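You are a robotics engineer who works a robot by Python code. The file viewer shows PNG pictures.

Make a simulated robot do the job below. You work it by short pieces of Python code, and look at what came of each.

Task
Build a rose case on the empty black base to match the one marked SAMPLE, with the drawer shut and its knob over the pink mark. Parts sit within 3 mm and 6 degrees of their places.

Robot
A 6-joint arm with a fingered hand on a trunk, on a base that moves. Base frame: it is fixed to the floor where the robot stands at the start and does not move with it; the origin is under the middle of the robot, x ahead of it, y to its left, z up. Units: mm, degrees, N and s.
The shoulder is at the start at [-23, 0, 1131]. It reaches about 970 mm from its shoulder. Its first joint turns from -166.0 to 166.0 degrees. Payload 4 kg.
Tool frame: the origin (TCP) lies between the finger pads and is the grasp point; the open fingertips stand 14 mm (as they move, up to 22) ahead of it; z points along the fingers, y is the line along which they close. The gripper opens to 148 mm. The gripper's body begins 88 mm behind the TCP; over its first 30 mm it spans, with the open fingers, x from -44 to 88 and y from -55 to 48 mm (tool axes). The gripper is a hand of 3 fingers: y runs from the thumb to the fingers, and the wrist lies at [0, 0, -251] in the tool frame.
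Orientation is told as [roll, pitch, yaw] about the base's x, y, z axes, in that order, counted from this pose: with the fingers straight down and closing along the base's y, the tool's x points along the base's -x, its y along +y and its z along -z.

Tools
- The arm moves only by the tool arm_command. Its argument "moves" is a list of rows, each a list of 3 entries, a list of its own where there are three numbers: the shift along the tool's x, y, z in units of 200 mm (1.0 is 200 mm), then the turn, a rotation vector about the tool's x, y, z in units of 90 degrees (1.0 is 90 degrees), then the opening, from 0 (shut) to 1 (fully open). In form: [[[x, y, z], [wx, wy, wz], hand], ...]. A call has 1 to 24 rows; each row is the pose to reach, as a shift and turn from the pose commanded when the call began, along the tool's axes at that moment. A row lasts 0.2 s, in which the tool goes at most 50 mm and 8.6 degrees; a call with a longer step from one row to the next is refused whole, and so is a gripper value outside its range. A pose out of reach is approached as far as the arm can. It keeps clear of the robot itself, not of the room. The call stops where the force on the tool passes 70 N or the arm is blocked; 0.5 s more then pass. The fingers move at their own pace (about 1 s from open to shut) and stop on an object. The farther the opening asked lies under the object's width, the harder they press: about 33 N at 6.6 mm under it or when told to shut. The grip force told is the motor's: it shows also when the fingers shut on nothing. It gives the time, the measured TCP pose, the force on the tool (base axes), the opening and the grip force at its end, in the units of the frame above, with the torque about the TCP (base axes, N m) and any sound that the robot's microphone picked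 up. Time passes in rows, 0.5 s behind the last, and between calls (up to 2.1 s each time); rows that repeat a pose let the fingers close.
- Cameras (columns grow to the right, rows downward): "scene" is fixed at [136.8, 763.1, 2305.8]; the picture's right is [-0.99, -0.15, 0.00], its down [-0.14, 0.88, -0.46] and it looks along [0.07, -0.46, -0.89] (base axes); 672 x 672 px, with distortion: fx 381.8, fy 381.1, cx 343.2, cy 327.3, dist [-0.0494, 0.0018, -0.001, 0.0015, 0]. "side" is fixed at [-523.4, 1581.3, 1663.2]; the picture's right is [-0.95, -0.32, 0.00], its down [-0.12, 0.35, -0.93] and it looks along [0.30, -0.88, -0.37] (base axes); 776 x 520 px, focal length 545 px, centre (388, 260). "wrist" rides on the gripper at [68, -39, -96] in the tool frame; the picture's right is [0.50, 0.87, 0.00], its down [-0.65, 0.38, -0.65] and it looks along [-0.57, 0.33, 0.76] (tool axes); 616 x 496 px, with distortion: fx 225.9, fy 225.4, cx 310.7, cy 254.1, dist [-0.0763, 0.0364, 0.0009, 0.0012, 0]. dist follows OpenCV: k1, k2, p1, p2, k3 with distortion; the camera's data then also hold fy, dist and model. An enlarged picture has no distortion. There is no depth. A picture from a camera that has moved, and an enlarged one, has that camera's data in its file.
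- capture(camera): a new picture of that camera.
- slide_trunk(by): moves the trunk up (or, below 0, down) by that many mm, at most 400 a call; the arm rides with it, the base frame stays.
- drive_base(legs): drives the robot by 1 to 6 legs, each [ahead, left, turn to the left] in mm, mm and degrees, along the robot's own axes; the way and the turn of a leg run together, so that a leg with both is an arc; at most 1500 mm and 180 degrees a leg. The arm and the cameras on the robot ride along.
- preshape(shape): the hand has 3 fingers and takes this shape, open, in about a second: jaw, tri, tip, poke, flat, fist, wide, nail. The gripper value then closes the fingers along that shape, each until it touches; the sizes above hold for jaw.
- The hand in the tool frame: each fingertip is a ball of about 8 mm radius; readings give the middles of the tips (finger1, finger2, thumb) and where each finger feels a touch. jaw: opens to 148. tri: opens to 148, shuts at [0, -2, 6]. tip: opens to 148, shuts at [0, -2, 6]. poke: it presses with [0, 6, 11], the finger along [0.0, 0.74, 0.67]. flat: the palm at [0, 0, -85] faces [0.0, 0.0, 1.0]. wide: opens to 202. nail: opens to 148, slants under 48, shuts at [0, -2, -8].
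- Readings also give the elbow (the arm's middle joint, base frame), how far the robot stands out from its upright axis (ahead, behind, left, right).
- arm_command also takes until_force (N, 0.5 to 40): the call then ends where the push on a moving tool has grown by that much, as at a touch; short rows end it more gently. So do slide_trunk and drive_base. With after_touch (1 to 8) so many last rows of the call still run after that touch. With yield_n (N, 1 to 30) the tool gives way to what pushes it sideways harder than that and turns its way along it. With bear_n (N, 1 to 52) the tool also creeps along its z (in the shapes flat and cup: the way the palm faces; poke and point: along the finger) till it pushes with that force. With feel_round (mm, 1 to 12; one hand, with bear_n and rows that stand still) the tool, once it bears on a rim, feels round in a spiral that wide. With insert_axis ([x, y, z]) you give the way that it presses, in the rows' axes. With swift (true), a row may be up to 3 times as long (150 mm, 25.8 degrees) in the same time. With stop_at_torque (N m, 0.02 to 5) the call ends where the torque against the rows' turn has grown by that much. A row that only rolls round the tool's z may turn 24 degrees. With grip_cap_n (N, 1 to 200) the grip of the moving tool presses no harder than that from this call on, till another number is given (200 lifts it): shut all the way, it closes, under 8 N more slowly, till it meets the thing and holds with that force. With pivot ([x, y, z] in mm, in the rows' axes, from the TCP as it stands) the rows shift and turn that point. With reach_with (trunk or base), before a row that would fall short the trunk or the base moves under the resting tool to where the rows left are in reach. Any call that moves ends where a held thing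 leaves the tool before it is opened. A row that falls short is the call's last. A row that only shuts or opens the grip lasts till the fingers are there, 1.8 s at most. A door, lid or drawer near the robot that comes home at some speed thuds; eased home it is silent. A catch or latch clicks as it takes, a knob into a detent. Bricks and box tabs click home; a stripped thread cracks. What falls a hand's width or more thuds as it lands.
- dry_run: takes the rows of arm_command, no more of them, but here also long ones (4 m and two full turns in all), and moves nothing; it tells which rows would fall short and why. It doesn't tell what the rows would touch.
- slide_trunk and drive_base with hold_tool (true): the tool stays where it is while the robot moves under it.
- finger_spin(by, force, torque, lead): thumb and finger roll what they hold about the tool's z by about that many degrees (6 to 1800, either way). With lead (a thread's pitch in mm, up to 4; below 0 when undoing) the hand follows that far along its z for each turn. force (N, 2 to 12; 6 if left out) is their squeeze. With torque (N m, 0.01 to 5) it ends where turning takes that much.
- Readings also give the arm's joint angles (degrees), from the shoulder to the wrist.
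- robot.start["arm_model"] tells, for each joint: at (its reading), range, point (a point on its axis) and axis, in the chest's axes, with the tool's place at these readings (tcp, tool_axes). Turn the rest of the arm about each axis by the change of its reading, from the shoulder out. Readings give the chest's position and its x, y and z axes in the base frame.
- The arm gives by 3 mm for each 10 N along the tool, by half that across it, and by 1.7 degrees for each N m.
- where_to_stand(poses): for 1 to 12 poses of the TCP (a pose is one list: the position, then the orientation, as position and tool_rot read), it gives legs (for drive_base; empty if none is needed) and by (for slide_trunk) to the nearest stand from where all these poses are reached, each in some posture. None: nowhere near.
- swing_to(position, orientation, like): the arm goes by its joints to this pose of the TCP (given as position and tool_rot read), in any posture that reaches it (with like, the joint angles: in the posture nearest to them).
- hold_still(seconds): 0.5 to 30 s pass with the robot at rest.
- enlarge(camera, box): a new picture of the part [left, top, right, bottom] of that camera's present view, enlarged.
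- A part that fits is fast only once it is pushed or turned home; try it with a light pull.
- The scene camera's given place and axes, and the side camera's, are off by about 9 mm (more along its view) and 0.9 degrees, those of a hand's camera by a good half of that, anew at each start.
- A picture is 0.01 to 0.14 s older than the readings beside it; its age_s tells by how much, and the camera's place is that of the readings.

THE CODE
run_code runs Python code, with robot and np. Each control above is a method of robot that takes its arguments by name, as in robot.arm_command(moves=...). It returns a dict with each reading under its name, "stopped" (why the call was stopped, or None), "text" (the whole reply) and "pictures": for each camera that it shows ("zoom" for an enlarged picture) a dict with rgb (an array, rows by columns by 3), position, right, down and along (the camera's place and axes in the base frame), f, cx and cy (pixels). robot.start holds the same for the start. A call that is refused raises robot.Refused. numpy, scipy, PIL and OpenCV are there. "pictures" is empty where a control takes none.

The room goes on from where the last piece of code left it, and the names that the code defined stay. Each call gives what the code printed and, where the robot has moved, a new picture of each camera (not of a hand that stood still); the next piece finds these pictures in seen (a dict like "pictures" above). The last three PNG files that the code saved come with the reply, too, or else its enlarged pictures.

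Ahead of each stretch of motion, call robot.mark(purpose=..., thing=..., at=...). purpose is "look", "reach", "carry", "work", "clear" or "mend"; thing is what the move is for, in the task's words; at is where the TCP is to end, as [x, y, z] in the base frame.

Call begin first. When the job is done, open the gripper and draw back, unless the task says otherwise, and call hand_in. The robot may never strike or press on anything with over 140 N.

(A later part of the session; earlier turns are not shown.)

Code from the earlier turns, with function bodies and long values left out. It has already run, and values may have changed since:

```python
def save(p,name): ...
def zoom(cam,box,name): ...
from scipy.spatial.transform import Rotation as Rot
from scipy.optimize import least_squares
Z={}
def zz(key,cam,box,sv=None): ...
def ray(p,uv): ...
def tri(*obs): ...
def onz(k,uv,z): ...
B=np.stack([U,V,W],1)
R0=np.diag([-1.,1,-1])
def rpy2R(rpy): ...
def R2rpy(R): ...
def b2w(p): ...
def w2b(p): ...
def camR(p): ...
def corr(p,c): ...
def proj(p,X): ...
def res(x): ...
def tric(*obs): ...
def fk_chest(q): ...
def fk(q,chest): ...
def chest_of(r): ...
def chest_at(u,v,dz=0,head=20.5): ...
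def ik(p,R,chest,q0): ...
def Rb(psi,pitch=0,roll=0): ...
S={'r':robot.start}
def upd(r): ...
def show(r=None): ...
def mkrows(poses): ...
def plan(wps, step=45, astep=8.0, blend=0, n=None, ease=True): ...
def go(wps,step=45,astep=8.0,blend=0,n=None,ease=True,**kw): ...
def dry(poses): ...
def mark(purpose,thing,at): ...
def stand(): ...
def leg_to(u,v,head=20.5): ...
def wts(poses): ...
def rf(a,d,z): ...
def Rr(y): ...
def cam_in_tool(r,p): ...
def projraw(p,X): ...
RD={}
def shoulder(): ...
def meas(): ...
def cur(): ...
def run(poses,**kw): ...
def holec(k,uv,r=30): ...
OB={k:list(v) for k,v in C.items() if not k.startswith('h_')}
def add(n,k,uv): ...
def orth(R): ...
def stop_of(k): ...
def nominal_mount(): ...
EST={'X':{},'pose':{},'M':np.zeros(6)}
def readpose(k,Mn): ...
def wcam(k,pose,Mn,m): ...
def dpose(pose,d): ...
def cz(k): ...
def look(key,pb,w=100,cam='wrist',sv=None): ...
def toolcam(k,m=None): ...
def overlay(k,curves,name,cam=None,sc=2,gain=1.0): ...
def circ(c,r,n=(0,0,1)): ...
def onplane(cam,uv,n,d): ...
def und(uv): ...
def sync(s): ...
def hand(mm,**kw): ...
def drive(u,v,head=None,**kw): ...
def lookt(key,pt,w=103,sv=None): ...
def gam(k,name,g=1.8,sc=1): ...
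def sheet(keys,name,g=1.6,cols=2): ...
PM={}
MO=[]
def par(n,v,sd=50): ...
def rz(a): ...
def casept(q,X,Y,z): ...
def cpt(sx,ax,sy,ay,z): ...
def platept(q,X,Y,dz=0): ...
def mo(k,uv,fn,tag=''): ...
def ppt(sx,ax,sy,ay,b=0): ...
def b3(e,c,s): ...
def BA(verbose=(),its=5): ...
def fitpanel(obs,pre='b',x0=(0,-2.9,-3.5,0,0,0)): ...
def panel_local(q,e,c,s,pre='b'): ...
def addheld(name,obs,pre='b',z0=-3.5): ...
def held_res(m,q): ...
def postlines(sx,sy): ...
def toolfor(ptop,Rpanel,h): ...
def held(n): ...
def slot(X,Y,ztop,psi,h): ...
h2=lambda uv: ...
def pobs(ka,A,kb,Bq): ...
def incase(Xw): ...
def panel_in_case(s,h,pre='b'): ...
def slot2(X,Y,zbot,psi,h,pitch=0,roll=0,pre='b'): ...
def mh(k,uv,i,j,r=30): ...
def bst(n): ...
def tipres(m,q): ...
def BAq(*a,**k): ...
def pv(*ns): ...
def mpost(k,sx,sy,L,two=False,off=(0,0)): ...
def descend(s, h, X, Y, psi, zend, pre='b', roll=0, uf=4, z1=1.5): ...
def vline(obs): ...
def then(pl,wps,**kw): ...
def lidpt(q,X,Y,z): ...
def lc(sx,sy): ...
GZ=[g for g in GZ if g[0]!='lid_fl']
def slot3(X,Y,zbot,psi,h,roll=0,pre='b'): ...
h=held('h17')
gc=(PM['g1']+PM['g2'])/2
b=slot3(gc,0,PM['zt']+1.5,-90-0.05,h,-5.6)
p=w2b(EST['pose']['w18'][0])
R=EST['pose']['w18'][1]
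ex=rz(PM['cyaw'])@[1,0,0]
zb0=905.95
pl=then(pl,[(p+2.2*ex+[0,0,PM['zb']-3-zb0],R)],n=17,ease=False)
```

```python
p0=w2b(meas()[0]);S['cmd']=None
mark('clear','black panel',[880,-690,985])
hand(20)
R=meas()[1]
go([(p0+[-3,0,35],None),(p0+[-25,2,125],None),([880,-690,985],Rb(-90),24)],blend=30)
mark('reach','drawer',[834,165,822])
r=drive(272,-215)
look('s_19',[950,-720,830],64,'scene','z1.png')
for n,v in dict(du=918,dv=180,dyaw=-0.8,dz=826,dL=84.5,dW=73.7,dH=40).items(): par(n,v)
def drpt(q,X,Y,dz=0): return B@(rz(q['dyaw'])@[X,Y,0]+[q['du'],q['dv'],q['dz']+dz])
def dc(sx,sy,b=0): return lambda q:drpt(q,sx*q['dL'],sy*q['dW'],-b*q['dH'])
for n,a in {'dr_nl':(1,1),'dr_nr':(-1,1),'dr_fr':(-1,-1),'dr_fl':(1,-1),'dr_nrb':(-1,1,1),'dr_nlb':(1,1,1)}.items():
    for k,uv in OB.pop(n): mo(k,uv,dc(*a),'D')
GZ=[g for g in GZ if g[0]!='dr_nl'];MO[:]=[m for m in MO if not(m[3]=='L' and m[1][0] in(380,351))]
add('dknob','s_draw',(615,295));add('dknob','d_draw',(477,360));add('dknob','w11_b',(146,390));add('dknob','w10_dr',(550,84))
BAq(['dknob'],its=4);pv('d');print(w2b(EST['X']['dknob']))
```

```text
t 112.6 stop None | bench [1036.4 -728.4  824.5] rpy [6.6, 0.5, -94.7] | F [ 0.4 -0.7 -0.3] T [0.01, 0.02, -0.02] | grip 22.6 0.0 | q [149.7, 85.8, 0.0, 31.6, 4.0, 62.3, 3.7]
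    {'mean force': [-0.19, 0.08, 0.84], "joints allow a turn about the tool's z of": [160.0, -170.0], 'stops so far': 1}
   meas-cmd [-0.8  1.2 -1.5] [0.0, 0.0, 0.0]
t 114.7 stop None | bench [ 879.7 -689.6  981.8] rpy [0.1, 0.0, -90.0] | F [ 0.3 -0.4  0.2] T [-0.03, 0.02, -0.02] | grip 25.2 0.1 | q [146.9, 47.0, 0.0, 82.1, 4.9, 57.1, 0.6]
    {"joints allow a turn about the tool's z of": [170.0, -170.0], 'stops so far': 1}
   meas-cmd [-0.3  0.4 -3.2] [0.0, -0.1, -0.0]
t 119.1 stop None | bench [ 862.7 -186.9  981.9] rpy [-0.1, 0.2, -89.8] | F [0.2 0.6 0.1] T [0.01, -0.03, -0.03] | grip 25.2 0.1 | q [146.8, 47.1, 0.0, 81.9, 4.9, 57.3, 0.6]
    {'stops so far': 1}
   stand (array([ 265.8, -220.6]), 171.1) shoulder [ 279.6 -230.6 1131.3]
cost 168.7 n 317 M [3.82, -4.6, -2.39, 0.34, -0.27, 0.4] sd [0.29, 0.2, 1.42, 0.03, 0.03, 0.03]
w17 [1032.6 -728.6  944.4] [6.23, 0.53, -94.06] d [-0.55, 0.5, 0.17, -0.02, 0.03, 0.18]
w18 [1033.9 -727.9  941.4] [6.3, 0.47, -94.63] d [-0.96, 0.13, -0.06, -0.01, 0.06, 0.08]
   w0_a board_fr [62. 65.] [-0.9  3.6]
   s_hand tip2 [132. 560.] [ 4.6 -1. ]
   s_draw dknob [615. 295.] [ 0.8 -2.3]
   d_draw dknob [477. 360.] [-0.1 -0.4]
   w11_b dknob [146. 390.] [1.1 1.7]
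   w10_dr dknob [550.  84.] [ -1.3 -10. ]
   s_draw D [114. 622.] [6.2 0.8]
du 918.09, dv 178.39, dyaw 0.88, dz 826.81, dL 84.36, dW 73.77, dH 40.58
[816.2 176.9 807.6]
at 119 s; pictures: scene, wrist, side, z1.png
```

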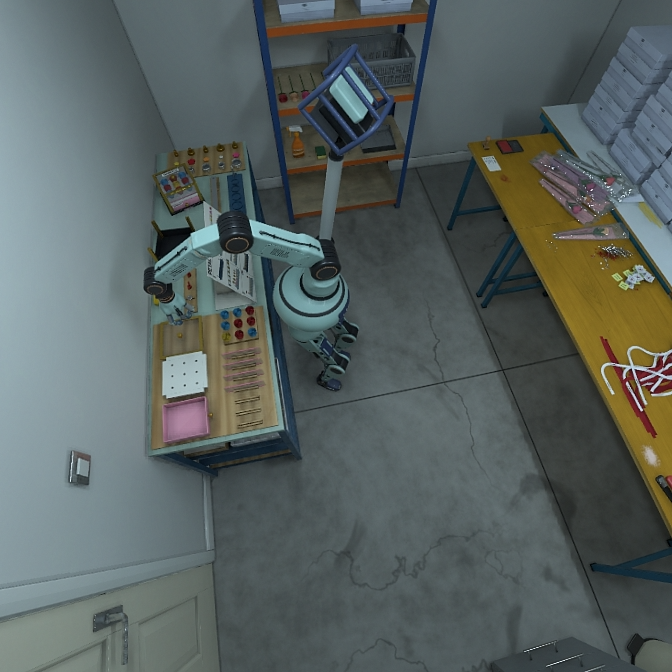

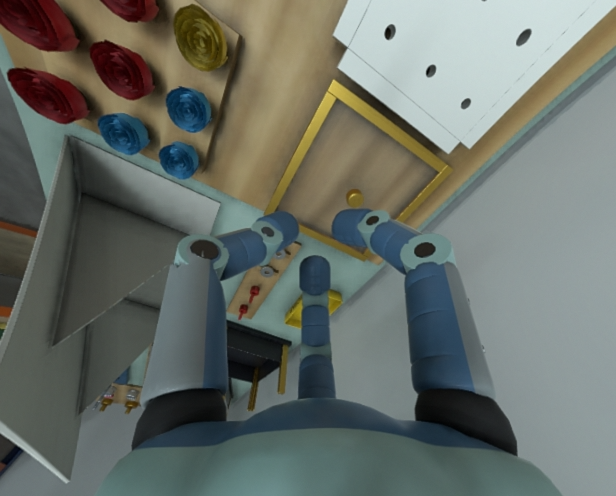

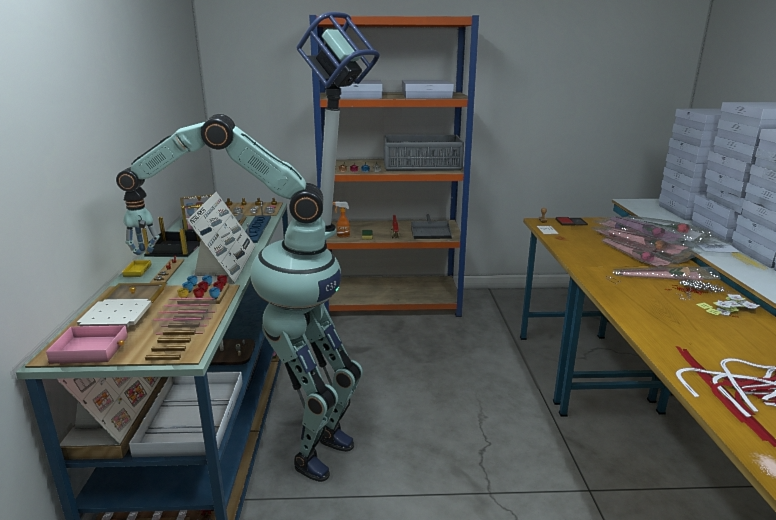

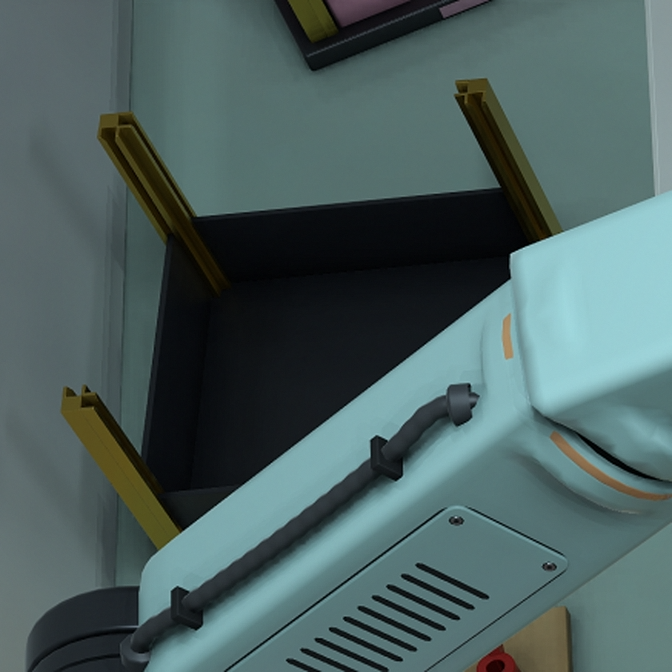

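```python
look('w19_ro1',[715,-190,820],190);look('w19_ro2',[640,-200,820],190);look('w19_pl',[915,-62,821],200);look('w19_card',[760,-330,900],260)
pl=plan([([838.4,160,900],Rb(-89.1)),([838.4,160,860],Rb(-89.1),22)],blend=35)
pl=then(pl,[([838.4,160,846],None)],step=8)
r=run(pl)
look('w20_k',[825,177,812],130);look('w20_fr',[835,103,826],103);look('w20_br',[1003,106,826],103);look('w20_fl',[832,251,826],130)
sheet(['w20_k','w20_fr','w20_br','w20_fl'],'z1.png',1.2);sheet(['w19_ro1','w19_ro2','w19_pl','w19_card'],'z2.png',1.3)
```

```text
t 121.9 stop None | bench [838.  159.9 845.8] rpy [-0.2, -0.1, -89.3] | F [0.5 0.2 0.1] T [-0.01, 0.01, -0.03] | grip 22.3 0.1 | q [115.1, 71.6, 0.0, 51.0, 7.5, 61.0, 30.9]
    {"joints allow a turn about the tool's z of": [140.0, -200.0], 'stops so far': 1}
   meas-cmd [-0.4 -0.1 -0.2] [-0.1, 0.2, -0.2]
z1.png ['w20_k', 'w20_fr', 'w20_br', 'w20_fl'] tile 616 500
z2.png ['w19_ro1', 'w19_ro2', 'w19_pl', 'w19_card'] tile 616 500
at 122 s; pictures: scene, wrist, side, z1.png, z2.png
```

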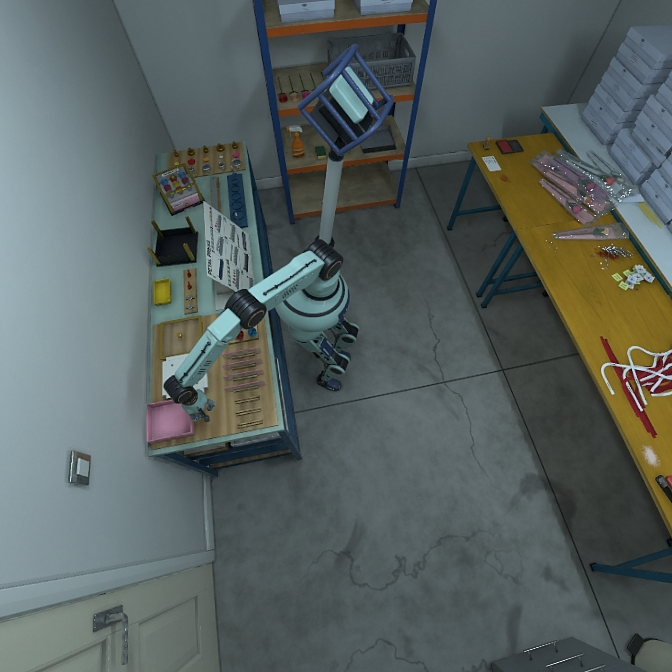

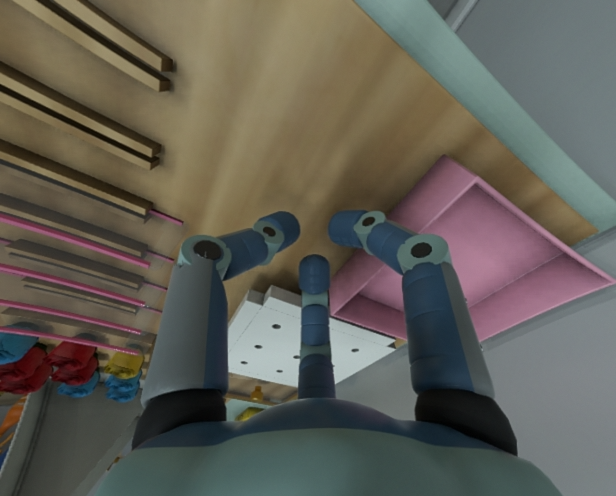

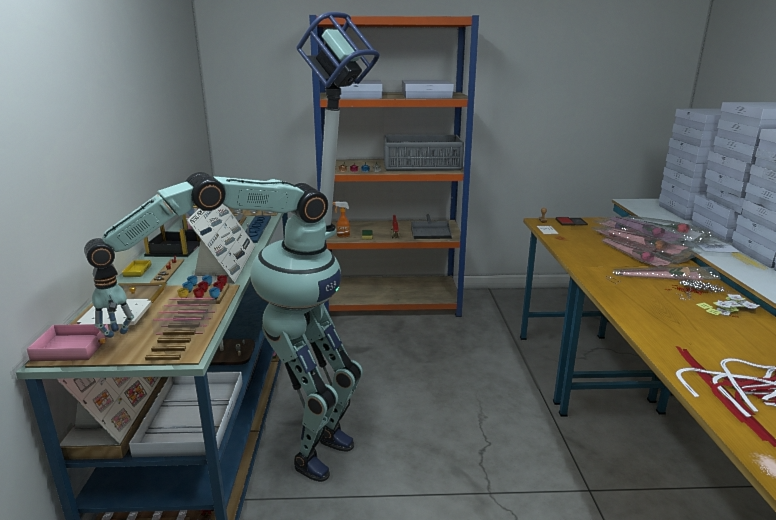

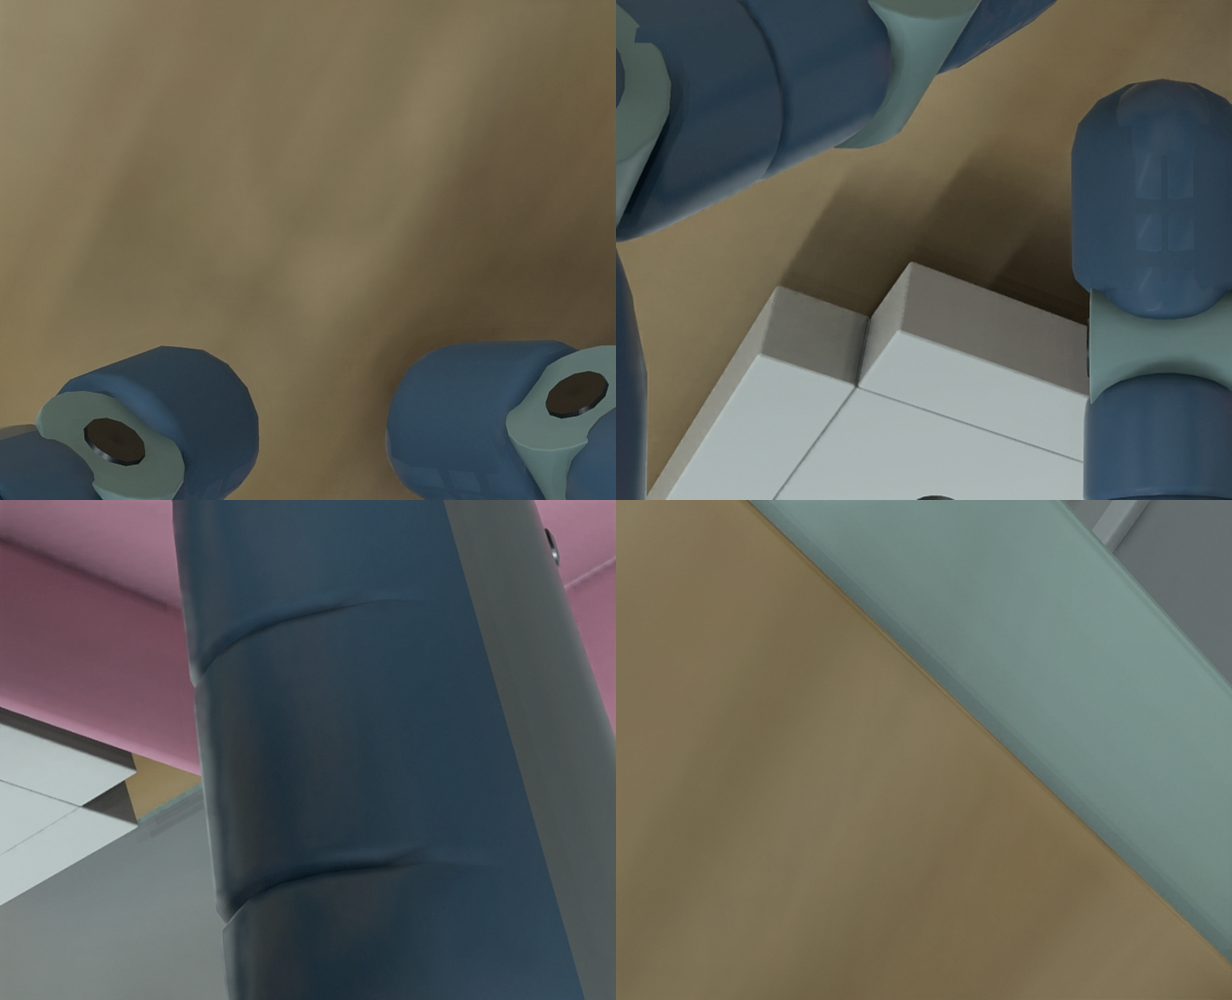

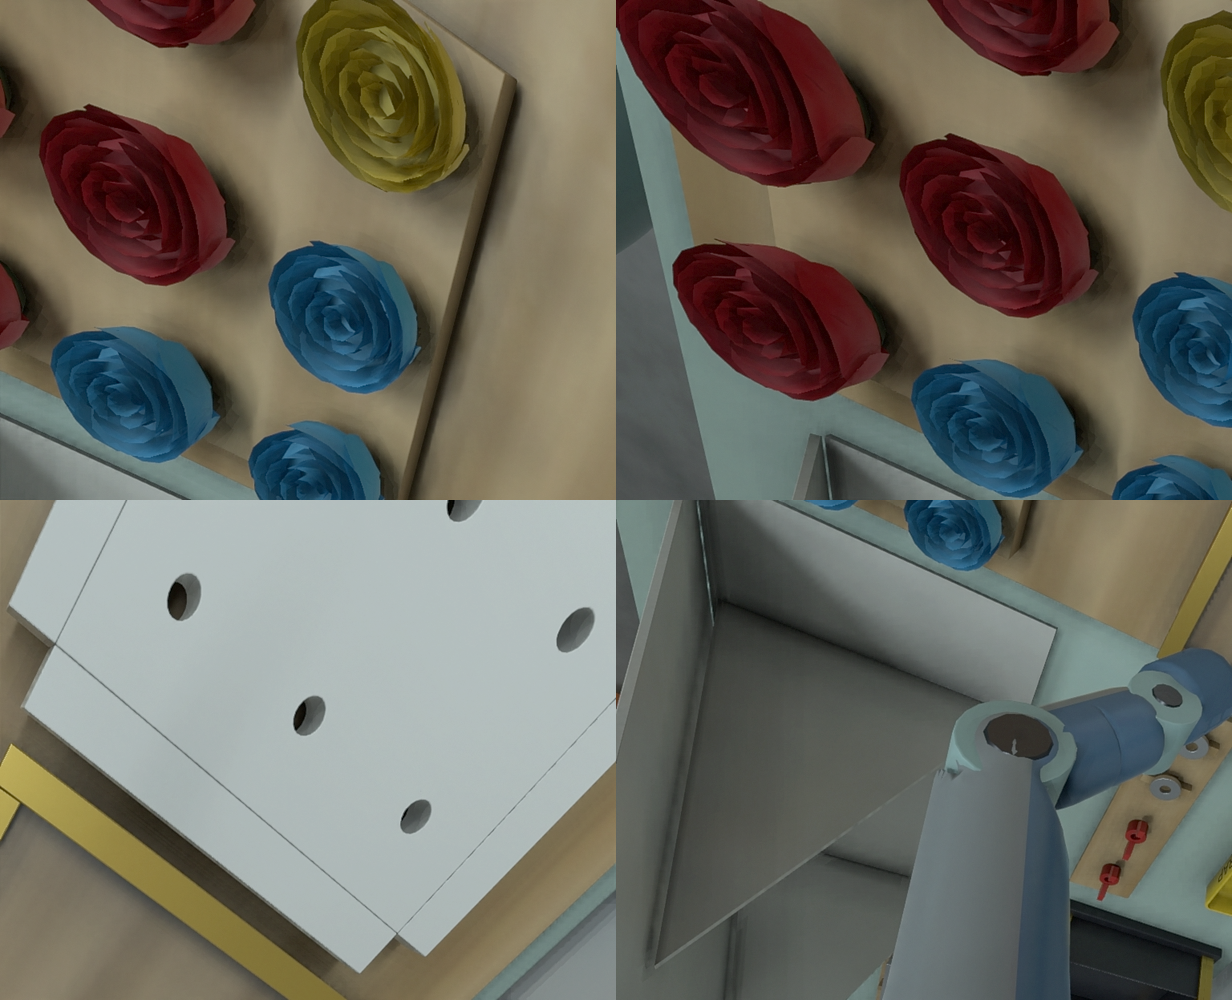

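```python
print(S['r']['text'])
RD['w20_d']=S['r'];zz('w20_d','wrist',[320,130,616,368])
look('w20_d1',[905,251,815],120);look('w20_d2',[1075,251,826],103);look('w20_d3',[908,103,820],103)
zz('s_20','scene',[140,385,215,460]);zz('d_20','side',[15,290,150,380])
sheet(['w20_d','w20_d1','w20_d2','w20_d3'],'z1.png',1.1);save(Z['s_20'],'z2.png');save(Z['d_20'],'z3.png')
```

```text
t: 121.9
position: [728.9, 443.2, 845.8]
tool_rot: [-0.2, -0.1, -68.8]
wrist_force: [0.4, 0.4, 0.1]
torque: [-0.01, 0.01, -0.03]
grip_width: 22.3
finger_force: 0.1
shape: jaw
fingertips: [[15.6, 8.6, 5.0], [-15.9, 9.1, 5.3], [0.6, -18.8, 6.3]]
joint angles: [115.1, 71.6, 0.0, 51.0, 7.5, 61.0, 30.9]
elbow: [537.9, 186.9, 1230.8]
joints allow a turn about the tool's z of: [140.0, -200.0]
trunk travel left (down, up): [-280.0, 37.0]
robot x, y, heading: [326.1, -113.3, 171.1]
stands out: [260.0, 374.0, 340.0, 677.0]
chest position: [371.7, -122.3, 1135.2]
chest axes: [[-0.9799, 0.1541, -0.1263], [-0.1554, -0.9879, 0.0], [-0.1248, 0.0196, 0.992]]
stops so far: 1
z1.png ['w20_d', 'w20_d1', 'w20_d2', 'w20_d3'] tile 616 500
at 122 s; pictures: z1.png, z2.png, z3.png
```

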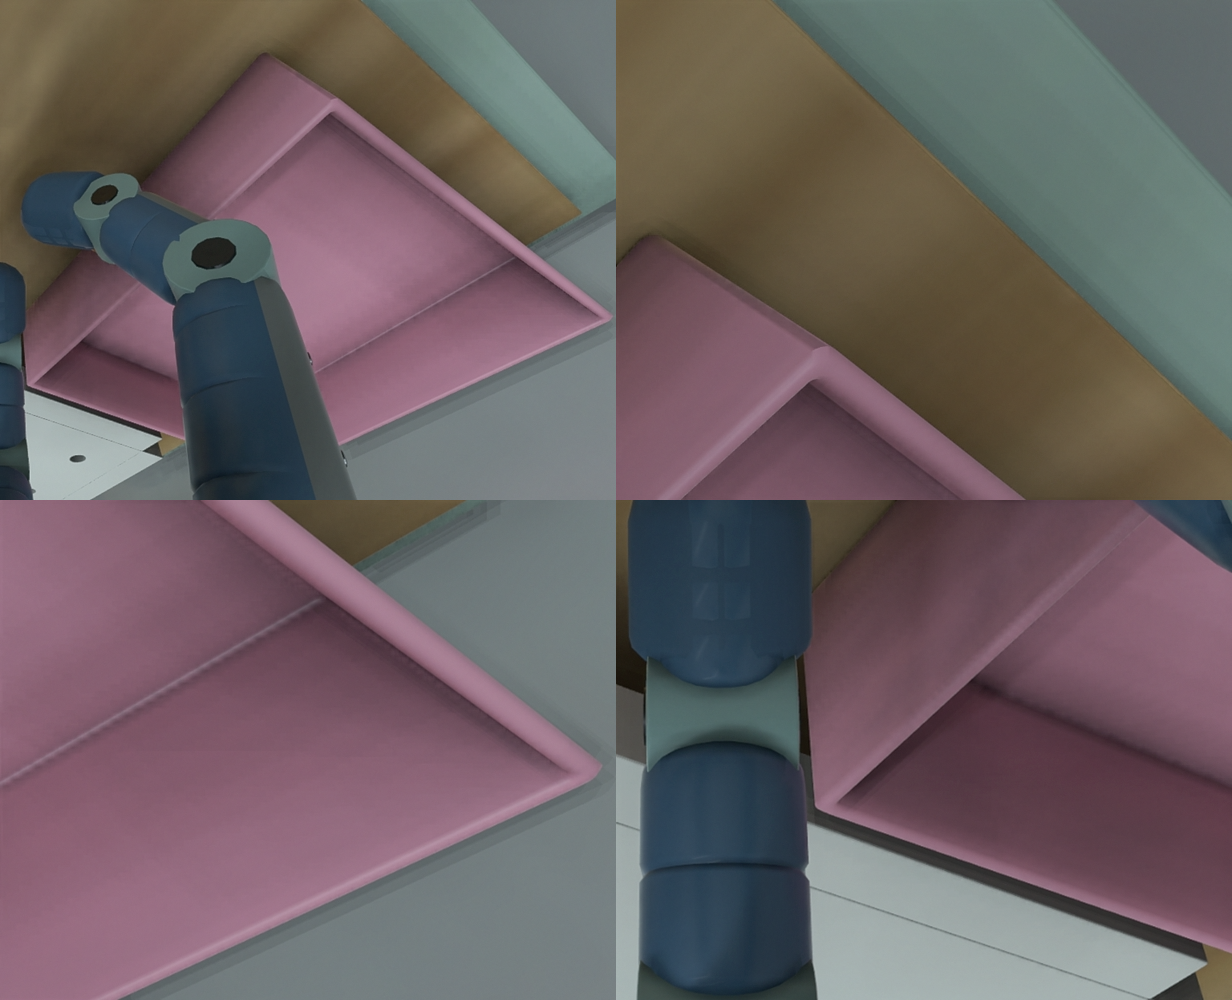

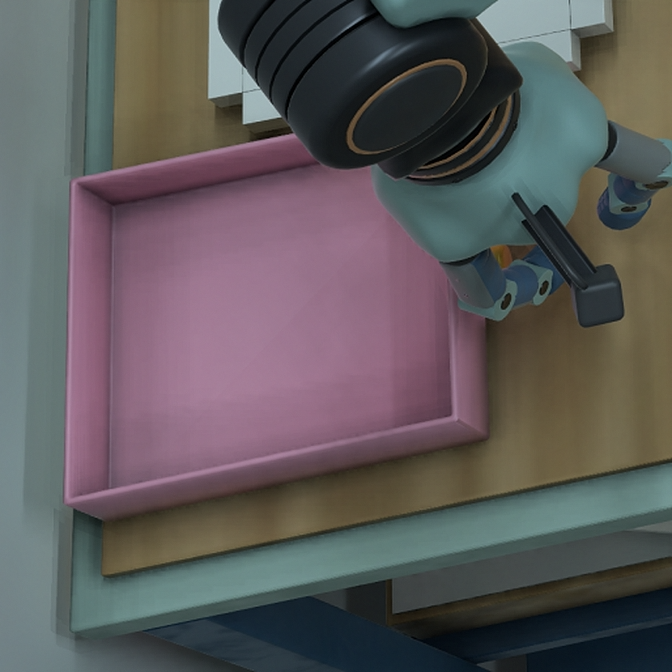

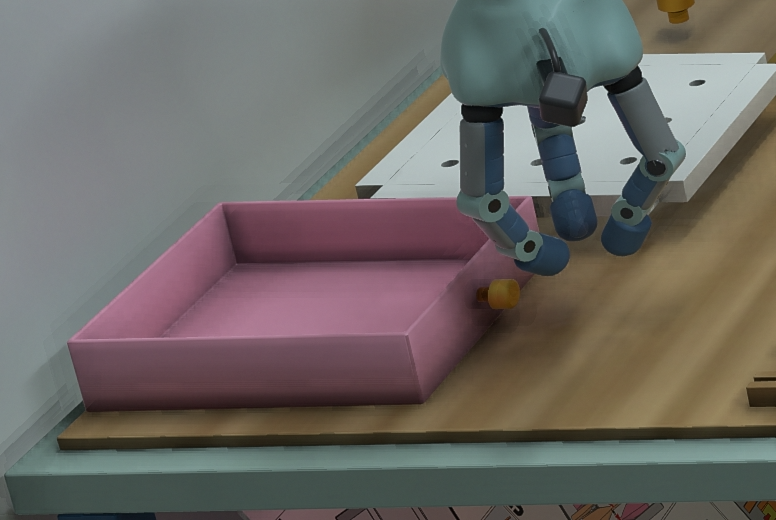

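```python
for n,v in dict(eu=985,ev=178,eyaw=2).items(): par(n,v)
def ec(sx,sy,b=0): return lambda q:B@(rz(q['eyaw'])@[sx*q['dL'],sy*q['dW'],0]+[q['eu'],q['ev'],q['dz']-b*q['dH']])
for k,uv,a in [('w20_d1',(208,345),(-1,1)),('w20_d1',(37,233),(-1,1,1)),('w20_d2',(603,268),(1,1)),('w20_d3',(200,308),(-1,-1)),('s_20',(65,501),(1,1)),('s_20',(71,178),(1,-1)),('s_20',(458,419),(-1,1)),('d_20',(69,341),(1,1)),('d_20',(221,203),(1,-1)),('d_20',(408,334),(-1,1)),('d_20',(530,198),(-1,-1))]: mo(k,uv,ec(*a),'E')
for uv,a in [((241,387),(-1,'phc',1,'phc')),((146,353),(-1,'pho',1,'phc')),((162,286),(-1,'pho',1,'phc',1)),((286,332),(-1,'phc',1,'pho')),((296,262),(-1,'phc',1,'pho',1))]: mo('w20_fr',uv,ppt(*a),'PL')
mo('w20_br',(136,272),ppt(1,'phc',1,'pho'),'PL');mo('w20_br',(138,325),ppt(1,'pho',1,'phc'),'PL')
for uv,a in [((54,144),(-1,'phc',-1,'phc')),((397,434),(1,'phc',-1,'phc')),((360,473),(1,'phc',-1,'pho')),((425,456),(1,'pho',-1,'phc')),((23,207),(-1,'phc',-1,'pho'))]: mo('w19_pl',uv,ppt(*a),'PL')
OB.pop('dknob')
BAq(['E'],its=4);pv('d','e','pu','pv')
```

```text
cost 176.1 n 336 M [3.96, -4.67, -2.13, 0.34, -0.26, 0.4] sd [0.25, 0.19, 1.38, 0.03, 0.03, 0.03]
w19 [ 863.1 -187.4  981.7] [-0.17, 0.2, -89.91] d [0.23, 0.3, -0.01, 0.01, -0.01, -0.04]
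w20 [837.5 160.1 846.2] [-0.19, -0.07, -89.32] d [0.28, 0.2, -0.01, 0.04, -0.04, -0.03]
   w0_a board_fr [62. 65.] [-1.   3.6]
   s_hand tip2 [132. 560.] [ 5.  -0.8]
   s_draw D [114. 622.] [6.  0.7]
   w20_d1 E [208. 345.] [0.8 0.5]
   w20_d1 E [ 37. 233.] [-1.   0.3]
   w20_d2 E [603. 268.] [-0.2  0.4]
   w20_d3 E [200. 308.] [-0.3 -1. ]
   s_20 E [ 65. 501.] [0.9 2.6]
   s_20 E [ 71. 178.] [0.7 1.9]
   s_20 E [458. 419.] [0.2 0.1]
   d_20 E [ 69. 341.] [-0.7  1.1]
   d_20 E [221. 203.] [-1.2 -0.7]
   d_20 E [408. 334.] [-0.4  0.7]
   d_20 E [530. 198.] [ 1.8 -1.8]
pu 915.56, pv -11.96, du 917.74, dv 178.48, dyaw 0.91, dz 826.56, dL 84.30, dW 73.86, dH 40.31, eu 979.81, ev 164.93, eyaw 0.55
at 122 s; pictures: none, as the robot has not moved
```

```python
mark('reach','drawer',[900,147,824])
r=drive(272,-120,hold_tool=True)
g=np.array([900.1,147.1,824.0])
r=go([([g[0],g[1],847],Rb(-89.45),22)],step=25)
look('w21_k',[887,164,812],130);look('w21_fr',[896,90,826],103);look('w21_bl',[1064,240,826],130);look('w21_fl',[895,238,826],130)
sheet(['w21_k','w21_fr','w21_bl','w21_fl'],'z1.png',1.1)
```

```text
t 124.6 stop None | bench [836.9 157.6 846. ] rpy [-0.1, 0.1, -89.1] | F [-0.5 -0.6  0.5] T [-0.03, -0.01, -0.02] | grip 22.4 0.1 | q [121.7, 62.1, 0.0, 72.9, 8.3, 49.2, 21.5]
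    {'stops so far': 1}
   stand (array([ 267.3, -122.5]), 170.3) shoulder [ 285.2 -131.5 1131.2]
t 125.9 stop None | bench [901.1 146.7 847. ] rpy [-0.1, -0.1, -89.4] | F [-0.2 -0.2 -0.4] T [-0.03, -0.01, 0.04] | grip 22.4 0.1 | q [125.1, 71.3, 0.0, 53.8, 6.8, 59.5, 20.5]
    {"joints allow a turn about the tool's z of": [150.0, -190.0], 'stops so far': 1}
   meas-cmd [ 1.  -0.4  0. ] [-0.1, 0.1, 0.05]
z1.png ['w21_k', 'w21_fr', 'w21_bl', 'w21_fl'] tile 616 500
at 126 s; pictures: scene, wrist, side, z1.png
```

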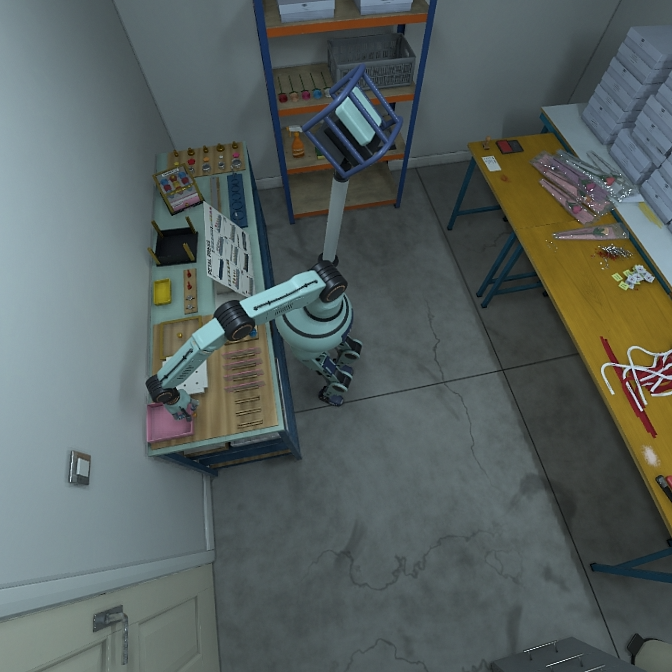

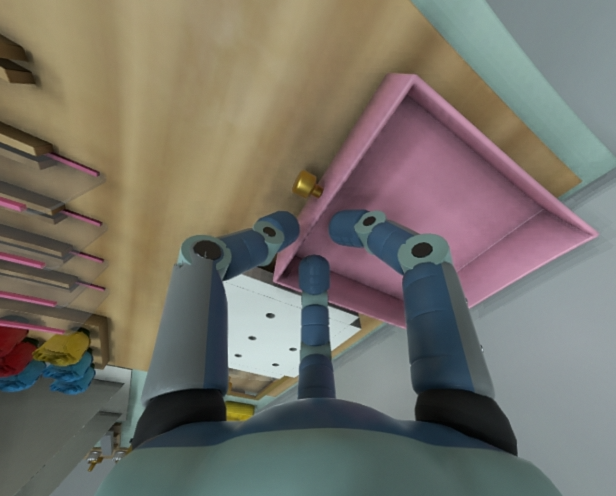

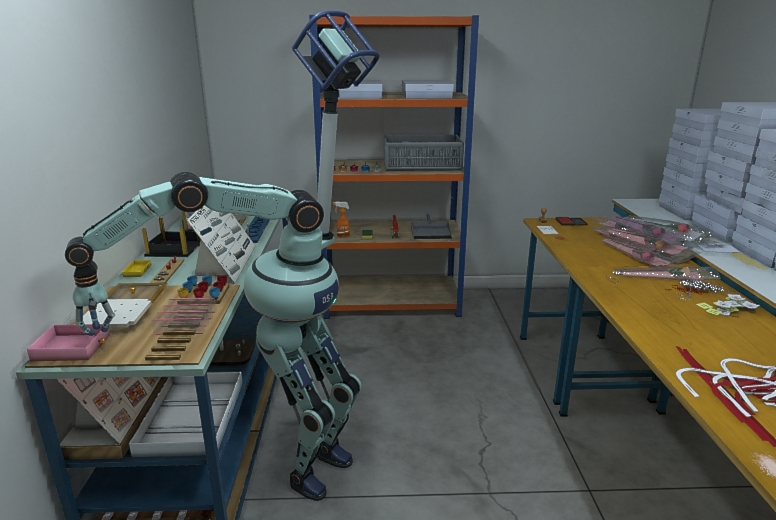

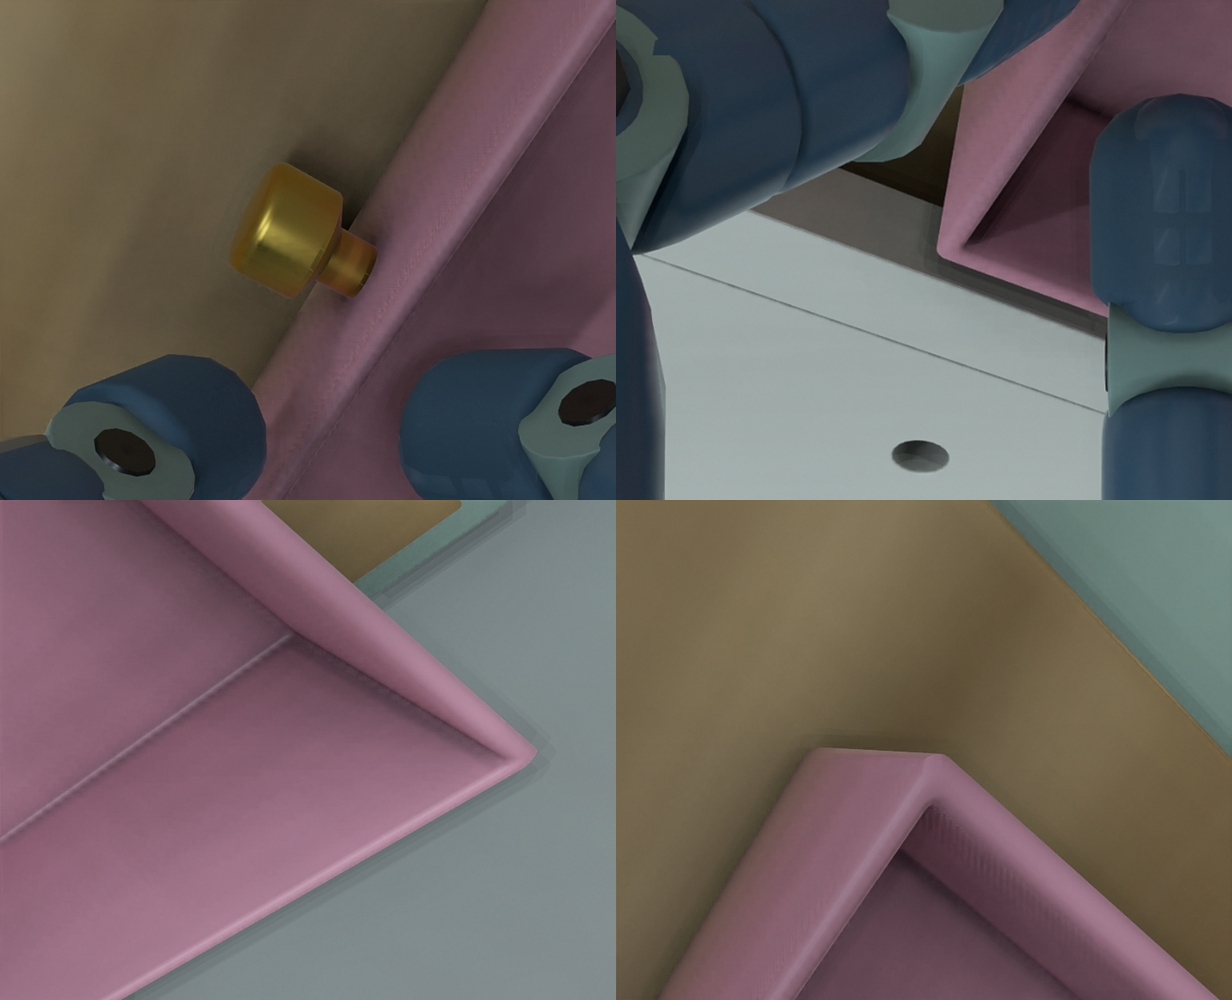

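```python
r=go([([g[0]-0.4,g[1],823.3],None)],step=9)
r=hand(0);print(r['fingertips'])
mark('carry','drawer',[866,-730,828])
r=go([([g[0]-1,g[1],850],None),([g[0]-10,g[1],880],None)],step=12,blend=8)
lookt('w22_fr',[-57,-4,-3]);lookt('w22_fl',[91,-4,0],120);lookt('w22_bl',[91,164,15],130);look('d_22',[975,165,850],135,'side')
sheet(['w22_fr','w22_fl','w22_bl'],'z1.png',1.1);save(Z['d_22'],'z2.png')
```

```text
t 126.9 stop None | bench [900.5 146.9 824.5] rpy [-0.1, -0.1, -89.4] | F [-0.6 -0.2  0.3] T [-0.02, 0.02, -0.05] | grip 22.4 0.1 | q [124.8, 73.4, 0.0, 53.3, 7.0, 57.8, 20.5]
    {"joints allow a turn about the tool's z of": [150.0, -190.0], 'stops so far': 1}
   meas-cmd [ 0.8 -0.2  1.2] [-0.1, 0.1, 0.05]
t 128.2 stop None | bench [900.6 147.  824.3] rpy [-0.1, -0.1, -89.4] | F [0.3 1.8 0.5] T [-0.01, -0.01, -0.02] | grip 4.0 30.1 | q [124.8, 73.5, 0.0, 53.3, 7.0, 57.8, 20.5]
    {'mean force': [0.02, 0.48, 0.06], 'touch': [[3.5, -0.2, 6.6], None, [0.0, -5.5, 6.7]], "joints allow a turn about the tool's z of": [150.0, -190.0], 'stops so far': 1}
   meas-cmd [ 0.9 -0.1  1. ] [-0.1, 0.1, 0.05]
[[6.9, 5.1, 6.0], [-7.6, 5.0, 4.6], [-0.2, -10.4, 5.9]]
t 130.1 stop None | bench [890.2 149.3 879.7] rpy [-0.3, -0.1, -89.5] | F [-0.9  0.2 -1.6] T [-0.01, 0.11, 0.0] | grip 3.5 32.7 | q [124.8, 66.5, 0.0, 57.8, 6.8, 60.3, 20.7]
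    {'touch': [None, None, [-0.3, -3.4, 5.2]], "joints allow a turn about the tool's z of": [150.0, -190.0], 'stops so far': 1}
   meas-cmd [ 0.1  2.2 -0.3] [-0.1, 0.3, -0.05]
z1.png ['w22_fr', 'w22_fl', 'w22_bl'] tile 616 500
at 130 s; pictures: scene, wrist, side, z1.png, z2.png
```

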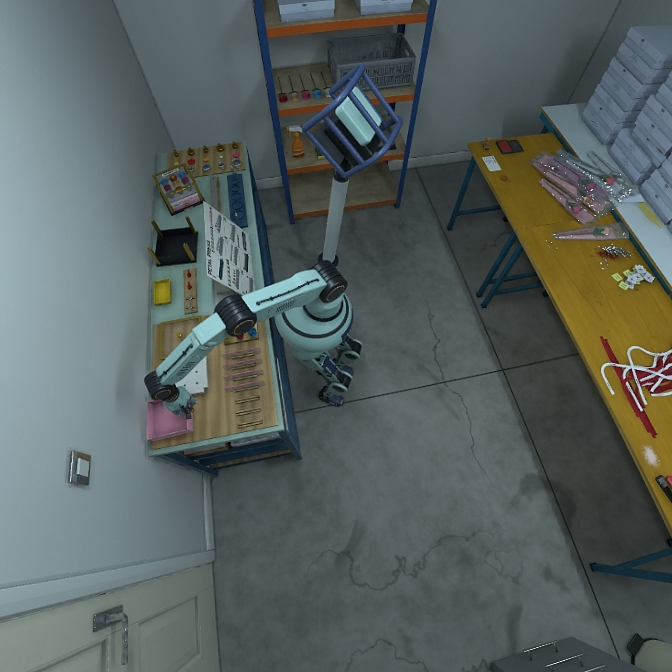

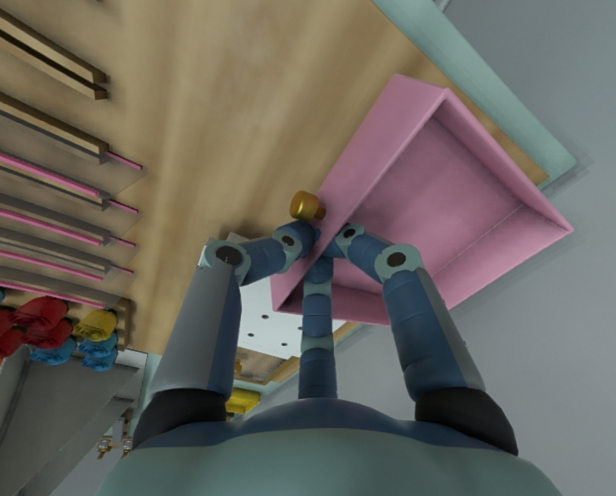

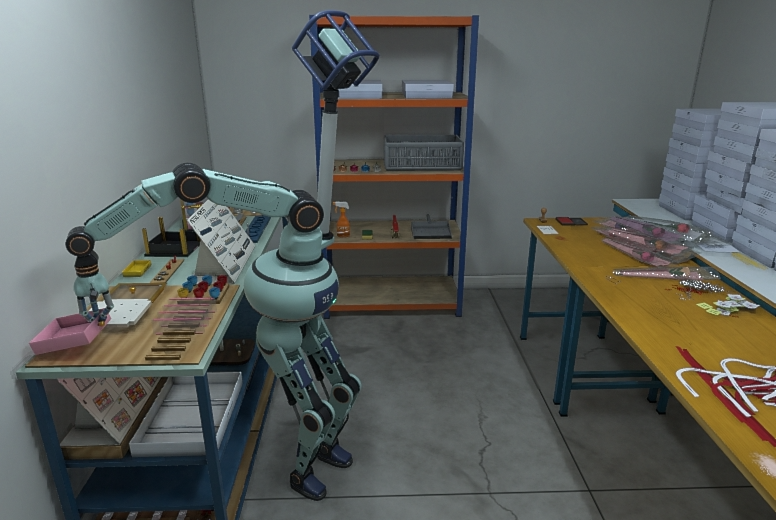

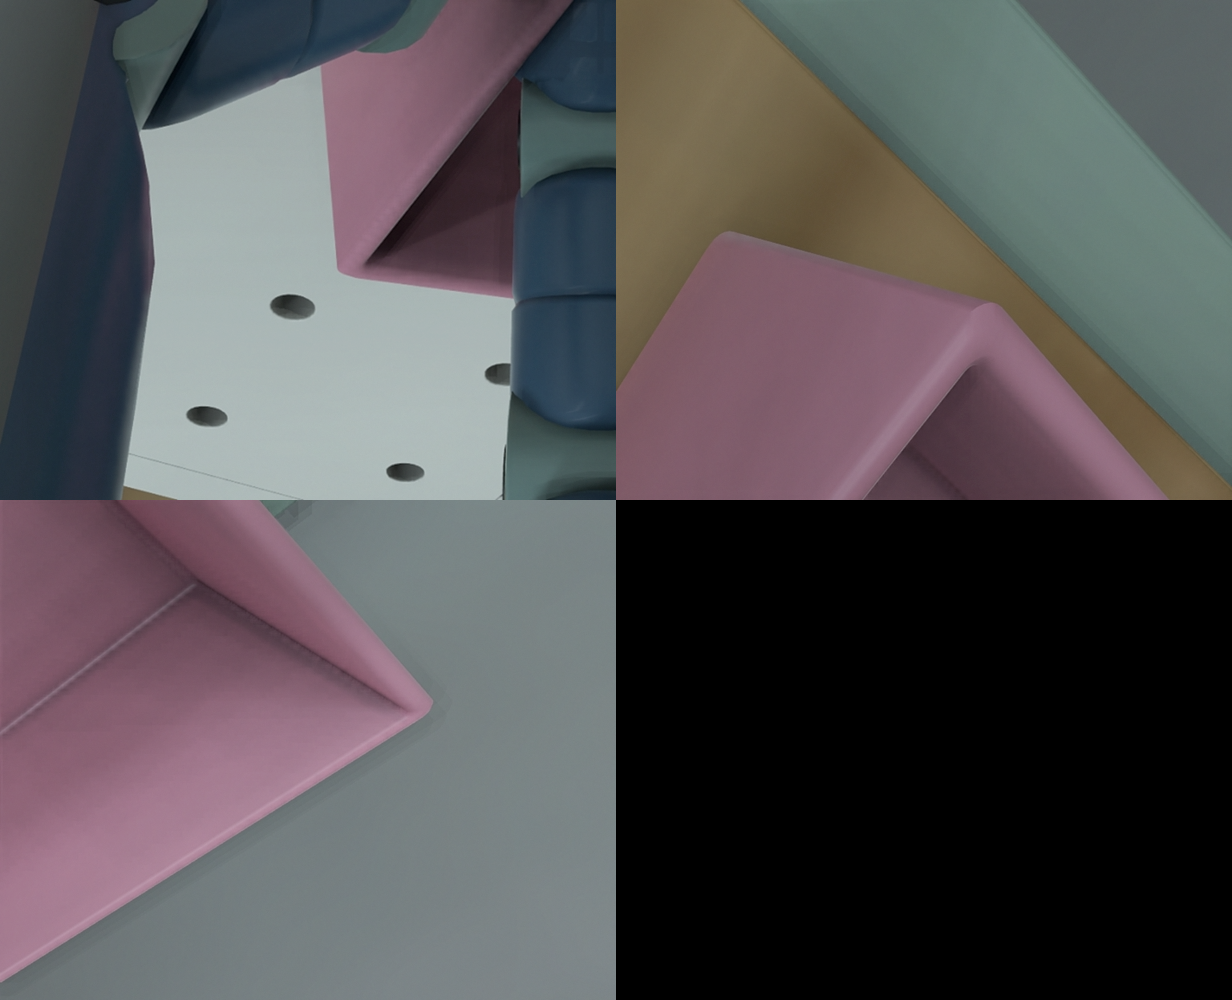

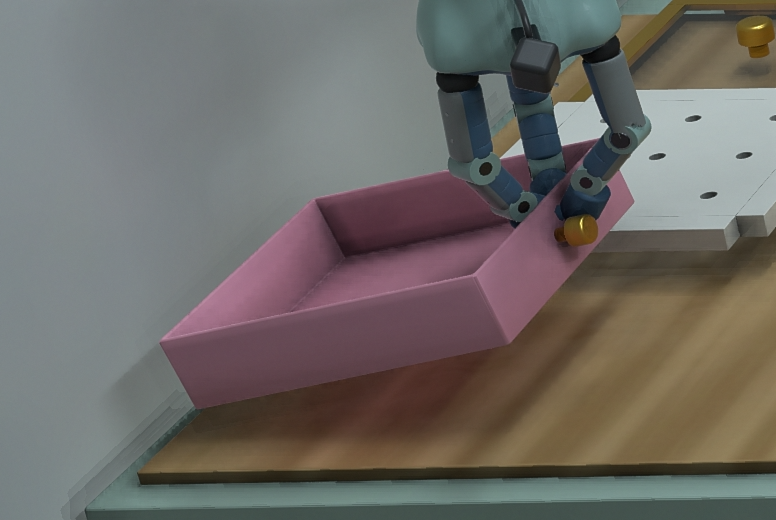

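```python
RT=np.array([[0,1,0],[1,0,0],[0,0,-1.]])
def fitbody(obs,x0,R0_=RT,pri=None):
    cams={k:toolcam(k) for k,_,_ in obs}
    def f(x):
        R=Rot.from_rotvec(np.radians(x[3:])).as_matrix()@R0_
        r=[proj(cams[k],x[:3]+R@np.array(X,float))[0]-uv for k,uv,X in obs]
        if pri: r.append(pri(x))
        return np.concatenate(r)
    s=least_squares(f,np.array(x0,float));sd=np.sqrt(np.diag(np.linalg.inv(s.jac.T@s.jac)))
    print('body in tool',np.round(s.x,2).tolist(),'sd',np.round(sd,2).tolist(),'res',s.fun)
    return s.x[:3],Rot.from_rotvec(np.radians(s.x[3:])).as_matrix()@R0_
dL,dW,dH=PM['dL'],PM['dW'],PM['dH']
# drawer frame: origin at the middle of the front wall's outer top edge
D_FR,D_FL,D_FLb,D_BL,D_BR=(0,-dW,0),(0,dW,0),(0,dW,-dH),(2*dL,dW,0),(2*dL,-dW,0)
hd=fitbody([('w22_fr',(338,272),D_FR),('w22_fl',(375,302),D_FL),('w22_fl',(109,231),D_FLb),('w22_bl',(434,205),D_BL)],[17,-4,-3,12,0,0])
print(R2rpy(B.T@meas()[1]@hd[1]@R0))
```

```text
body in tool [17.06, 0.15, -3.86, 11.92, -1.16, 0.98] sd [0.07, 0.08, 0.13, 0.07, 0.09, 0.04] res [ 0.9  0.9 -1.4  0.1  1.4 -1.3 -0.5  0.7]
[-1.4 12.2 -0.6]
at 130 s; pictures: none, as the robot has not moved
```

```python
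def tool_for_body(pos_w,Rbody,hb):
    R=Rbody@hb[1].T;return w2b(pos_w-R@hb[0]),R
def Rbody(yaw,pitch=0,roll=0): return B@Rot.from_euler('xyz',[roll,pitch,yaw],degrees=True).as_matrix()
t1=tool_for_body(b2w([878,150,950]),Rbody(0,5),hd);t2=tool_for_body(b2w([862,-85,995]),Rbody(-4.16,2),hd);print(t2[0],R2rpy(B.T@t2[1]))
r=go([t1,t2],step=35,blend=40)
r=drive(272,-722)
lookt('w23_fr',[-57,-4,-3]);lookt('w23_fl',[91,-4,0],120);lookt('w23_bl',[91,164,30],130)
look('w23_pfl',[872,-630,903],103);look('w23_pbl',[1040,-642,903],103);look('w23_pfr',[860,-797,903],103);look('w23_pbr',[1028,-809,903],103)
sheet(['w23_fr','w23_fl','w23_bl'],'z1.png',1.1);sheet(['w23_pfl','w23_pbl','w23_pfr','w23_pbr'],'z2.png',1.4)
```

```text
[ 861.6 -102.   990.8] [  9.9   1.1 -93.1]
t 132.6 stop None | bench [ 863.5 -100.7  991. ] rpy [9.9, 1.2, -92.7] | F [-0.8 -0.5 -1.1] T [-0.06, 0.13, 0.01] | grip 3.6 33.1 | q [147.5, 39.9, 0.0, 94.4, 6.1, 42.0, 1.2]
    {'touch': [None, None, [0.0, -3.4, 5.2]], "joints allow a turn about the tool's z of": [170.0, -170.0], 'stops so far': 1}
   meas-cmd [1.9 1.3 0.2] [0.12, 0.03, 0.41]
t 137.6 stop None | bench [ 861.9 -692.2  990.2] rpy [9.9, 1.0, -92.8] | F [-0.6  0.3 -1.4] T [-0.04, 0.1, -0.02] | grip 3.6 33.1 | q [147.4, 39.8, 0.0, 94.6, 6.0, 42.0, 1.3]
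    {'touch': [None, None, [0.1, -3.3, 5.6]], 'stops so far': 1}
   stand (array([ 268.2, -711.8]), 170.1) shoulder [ 285.9 -720.6 1131.8]
z1.png ['w23_fr', 'w23_fl', 'w23_bl'] tile 616 500
z2.png ['w23_pfl', 'w23_pbl', 'w23_pfr', 'w23_pbr'] tile 616 500
at 138 s; pictures: scene, wrist, side, z1.png, z2.png
```

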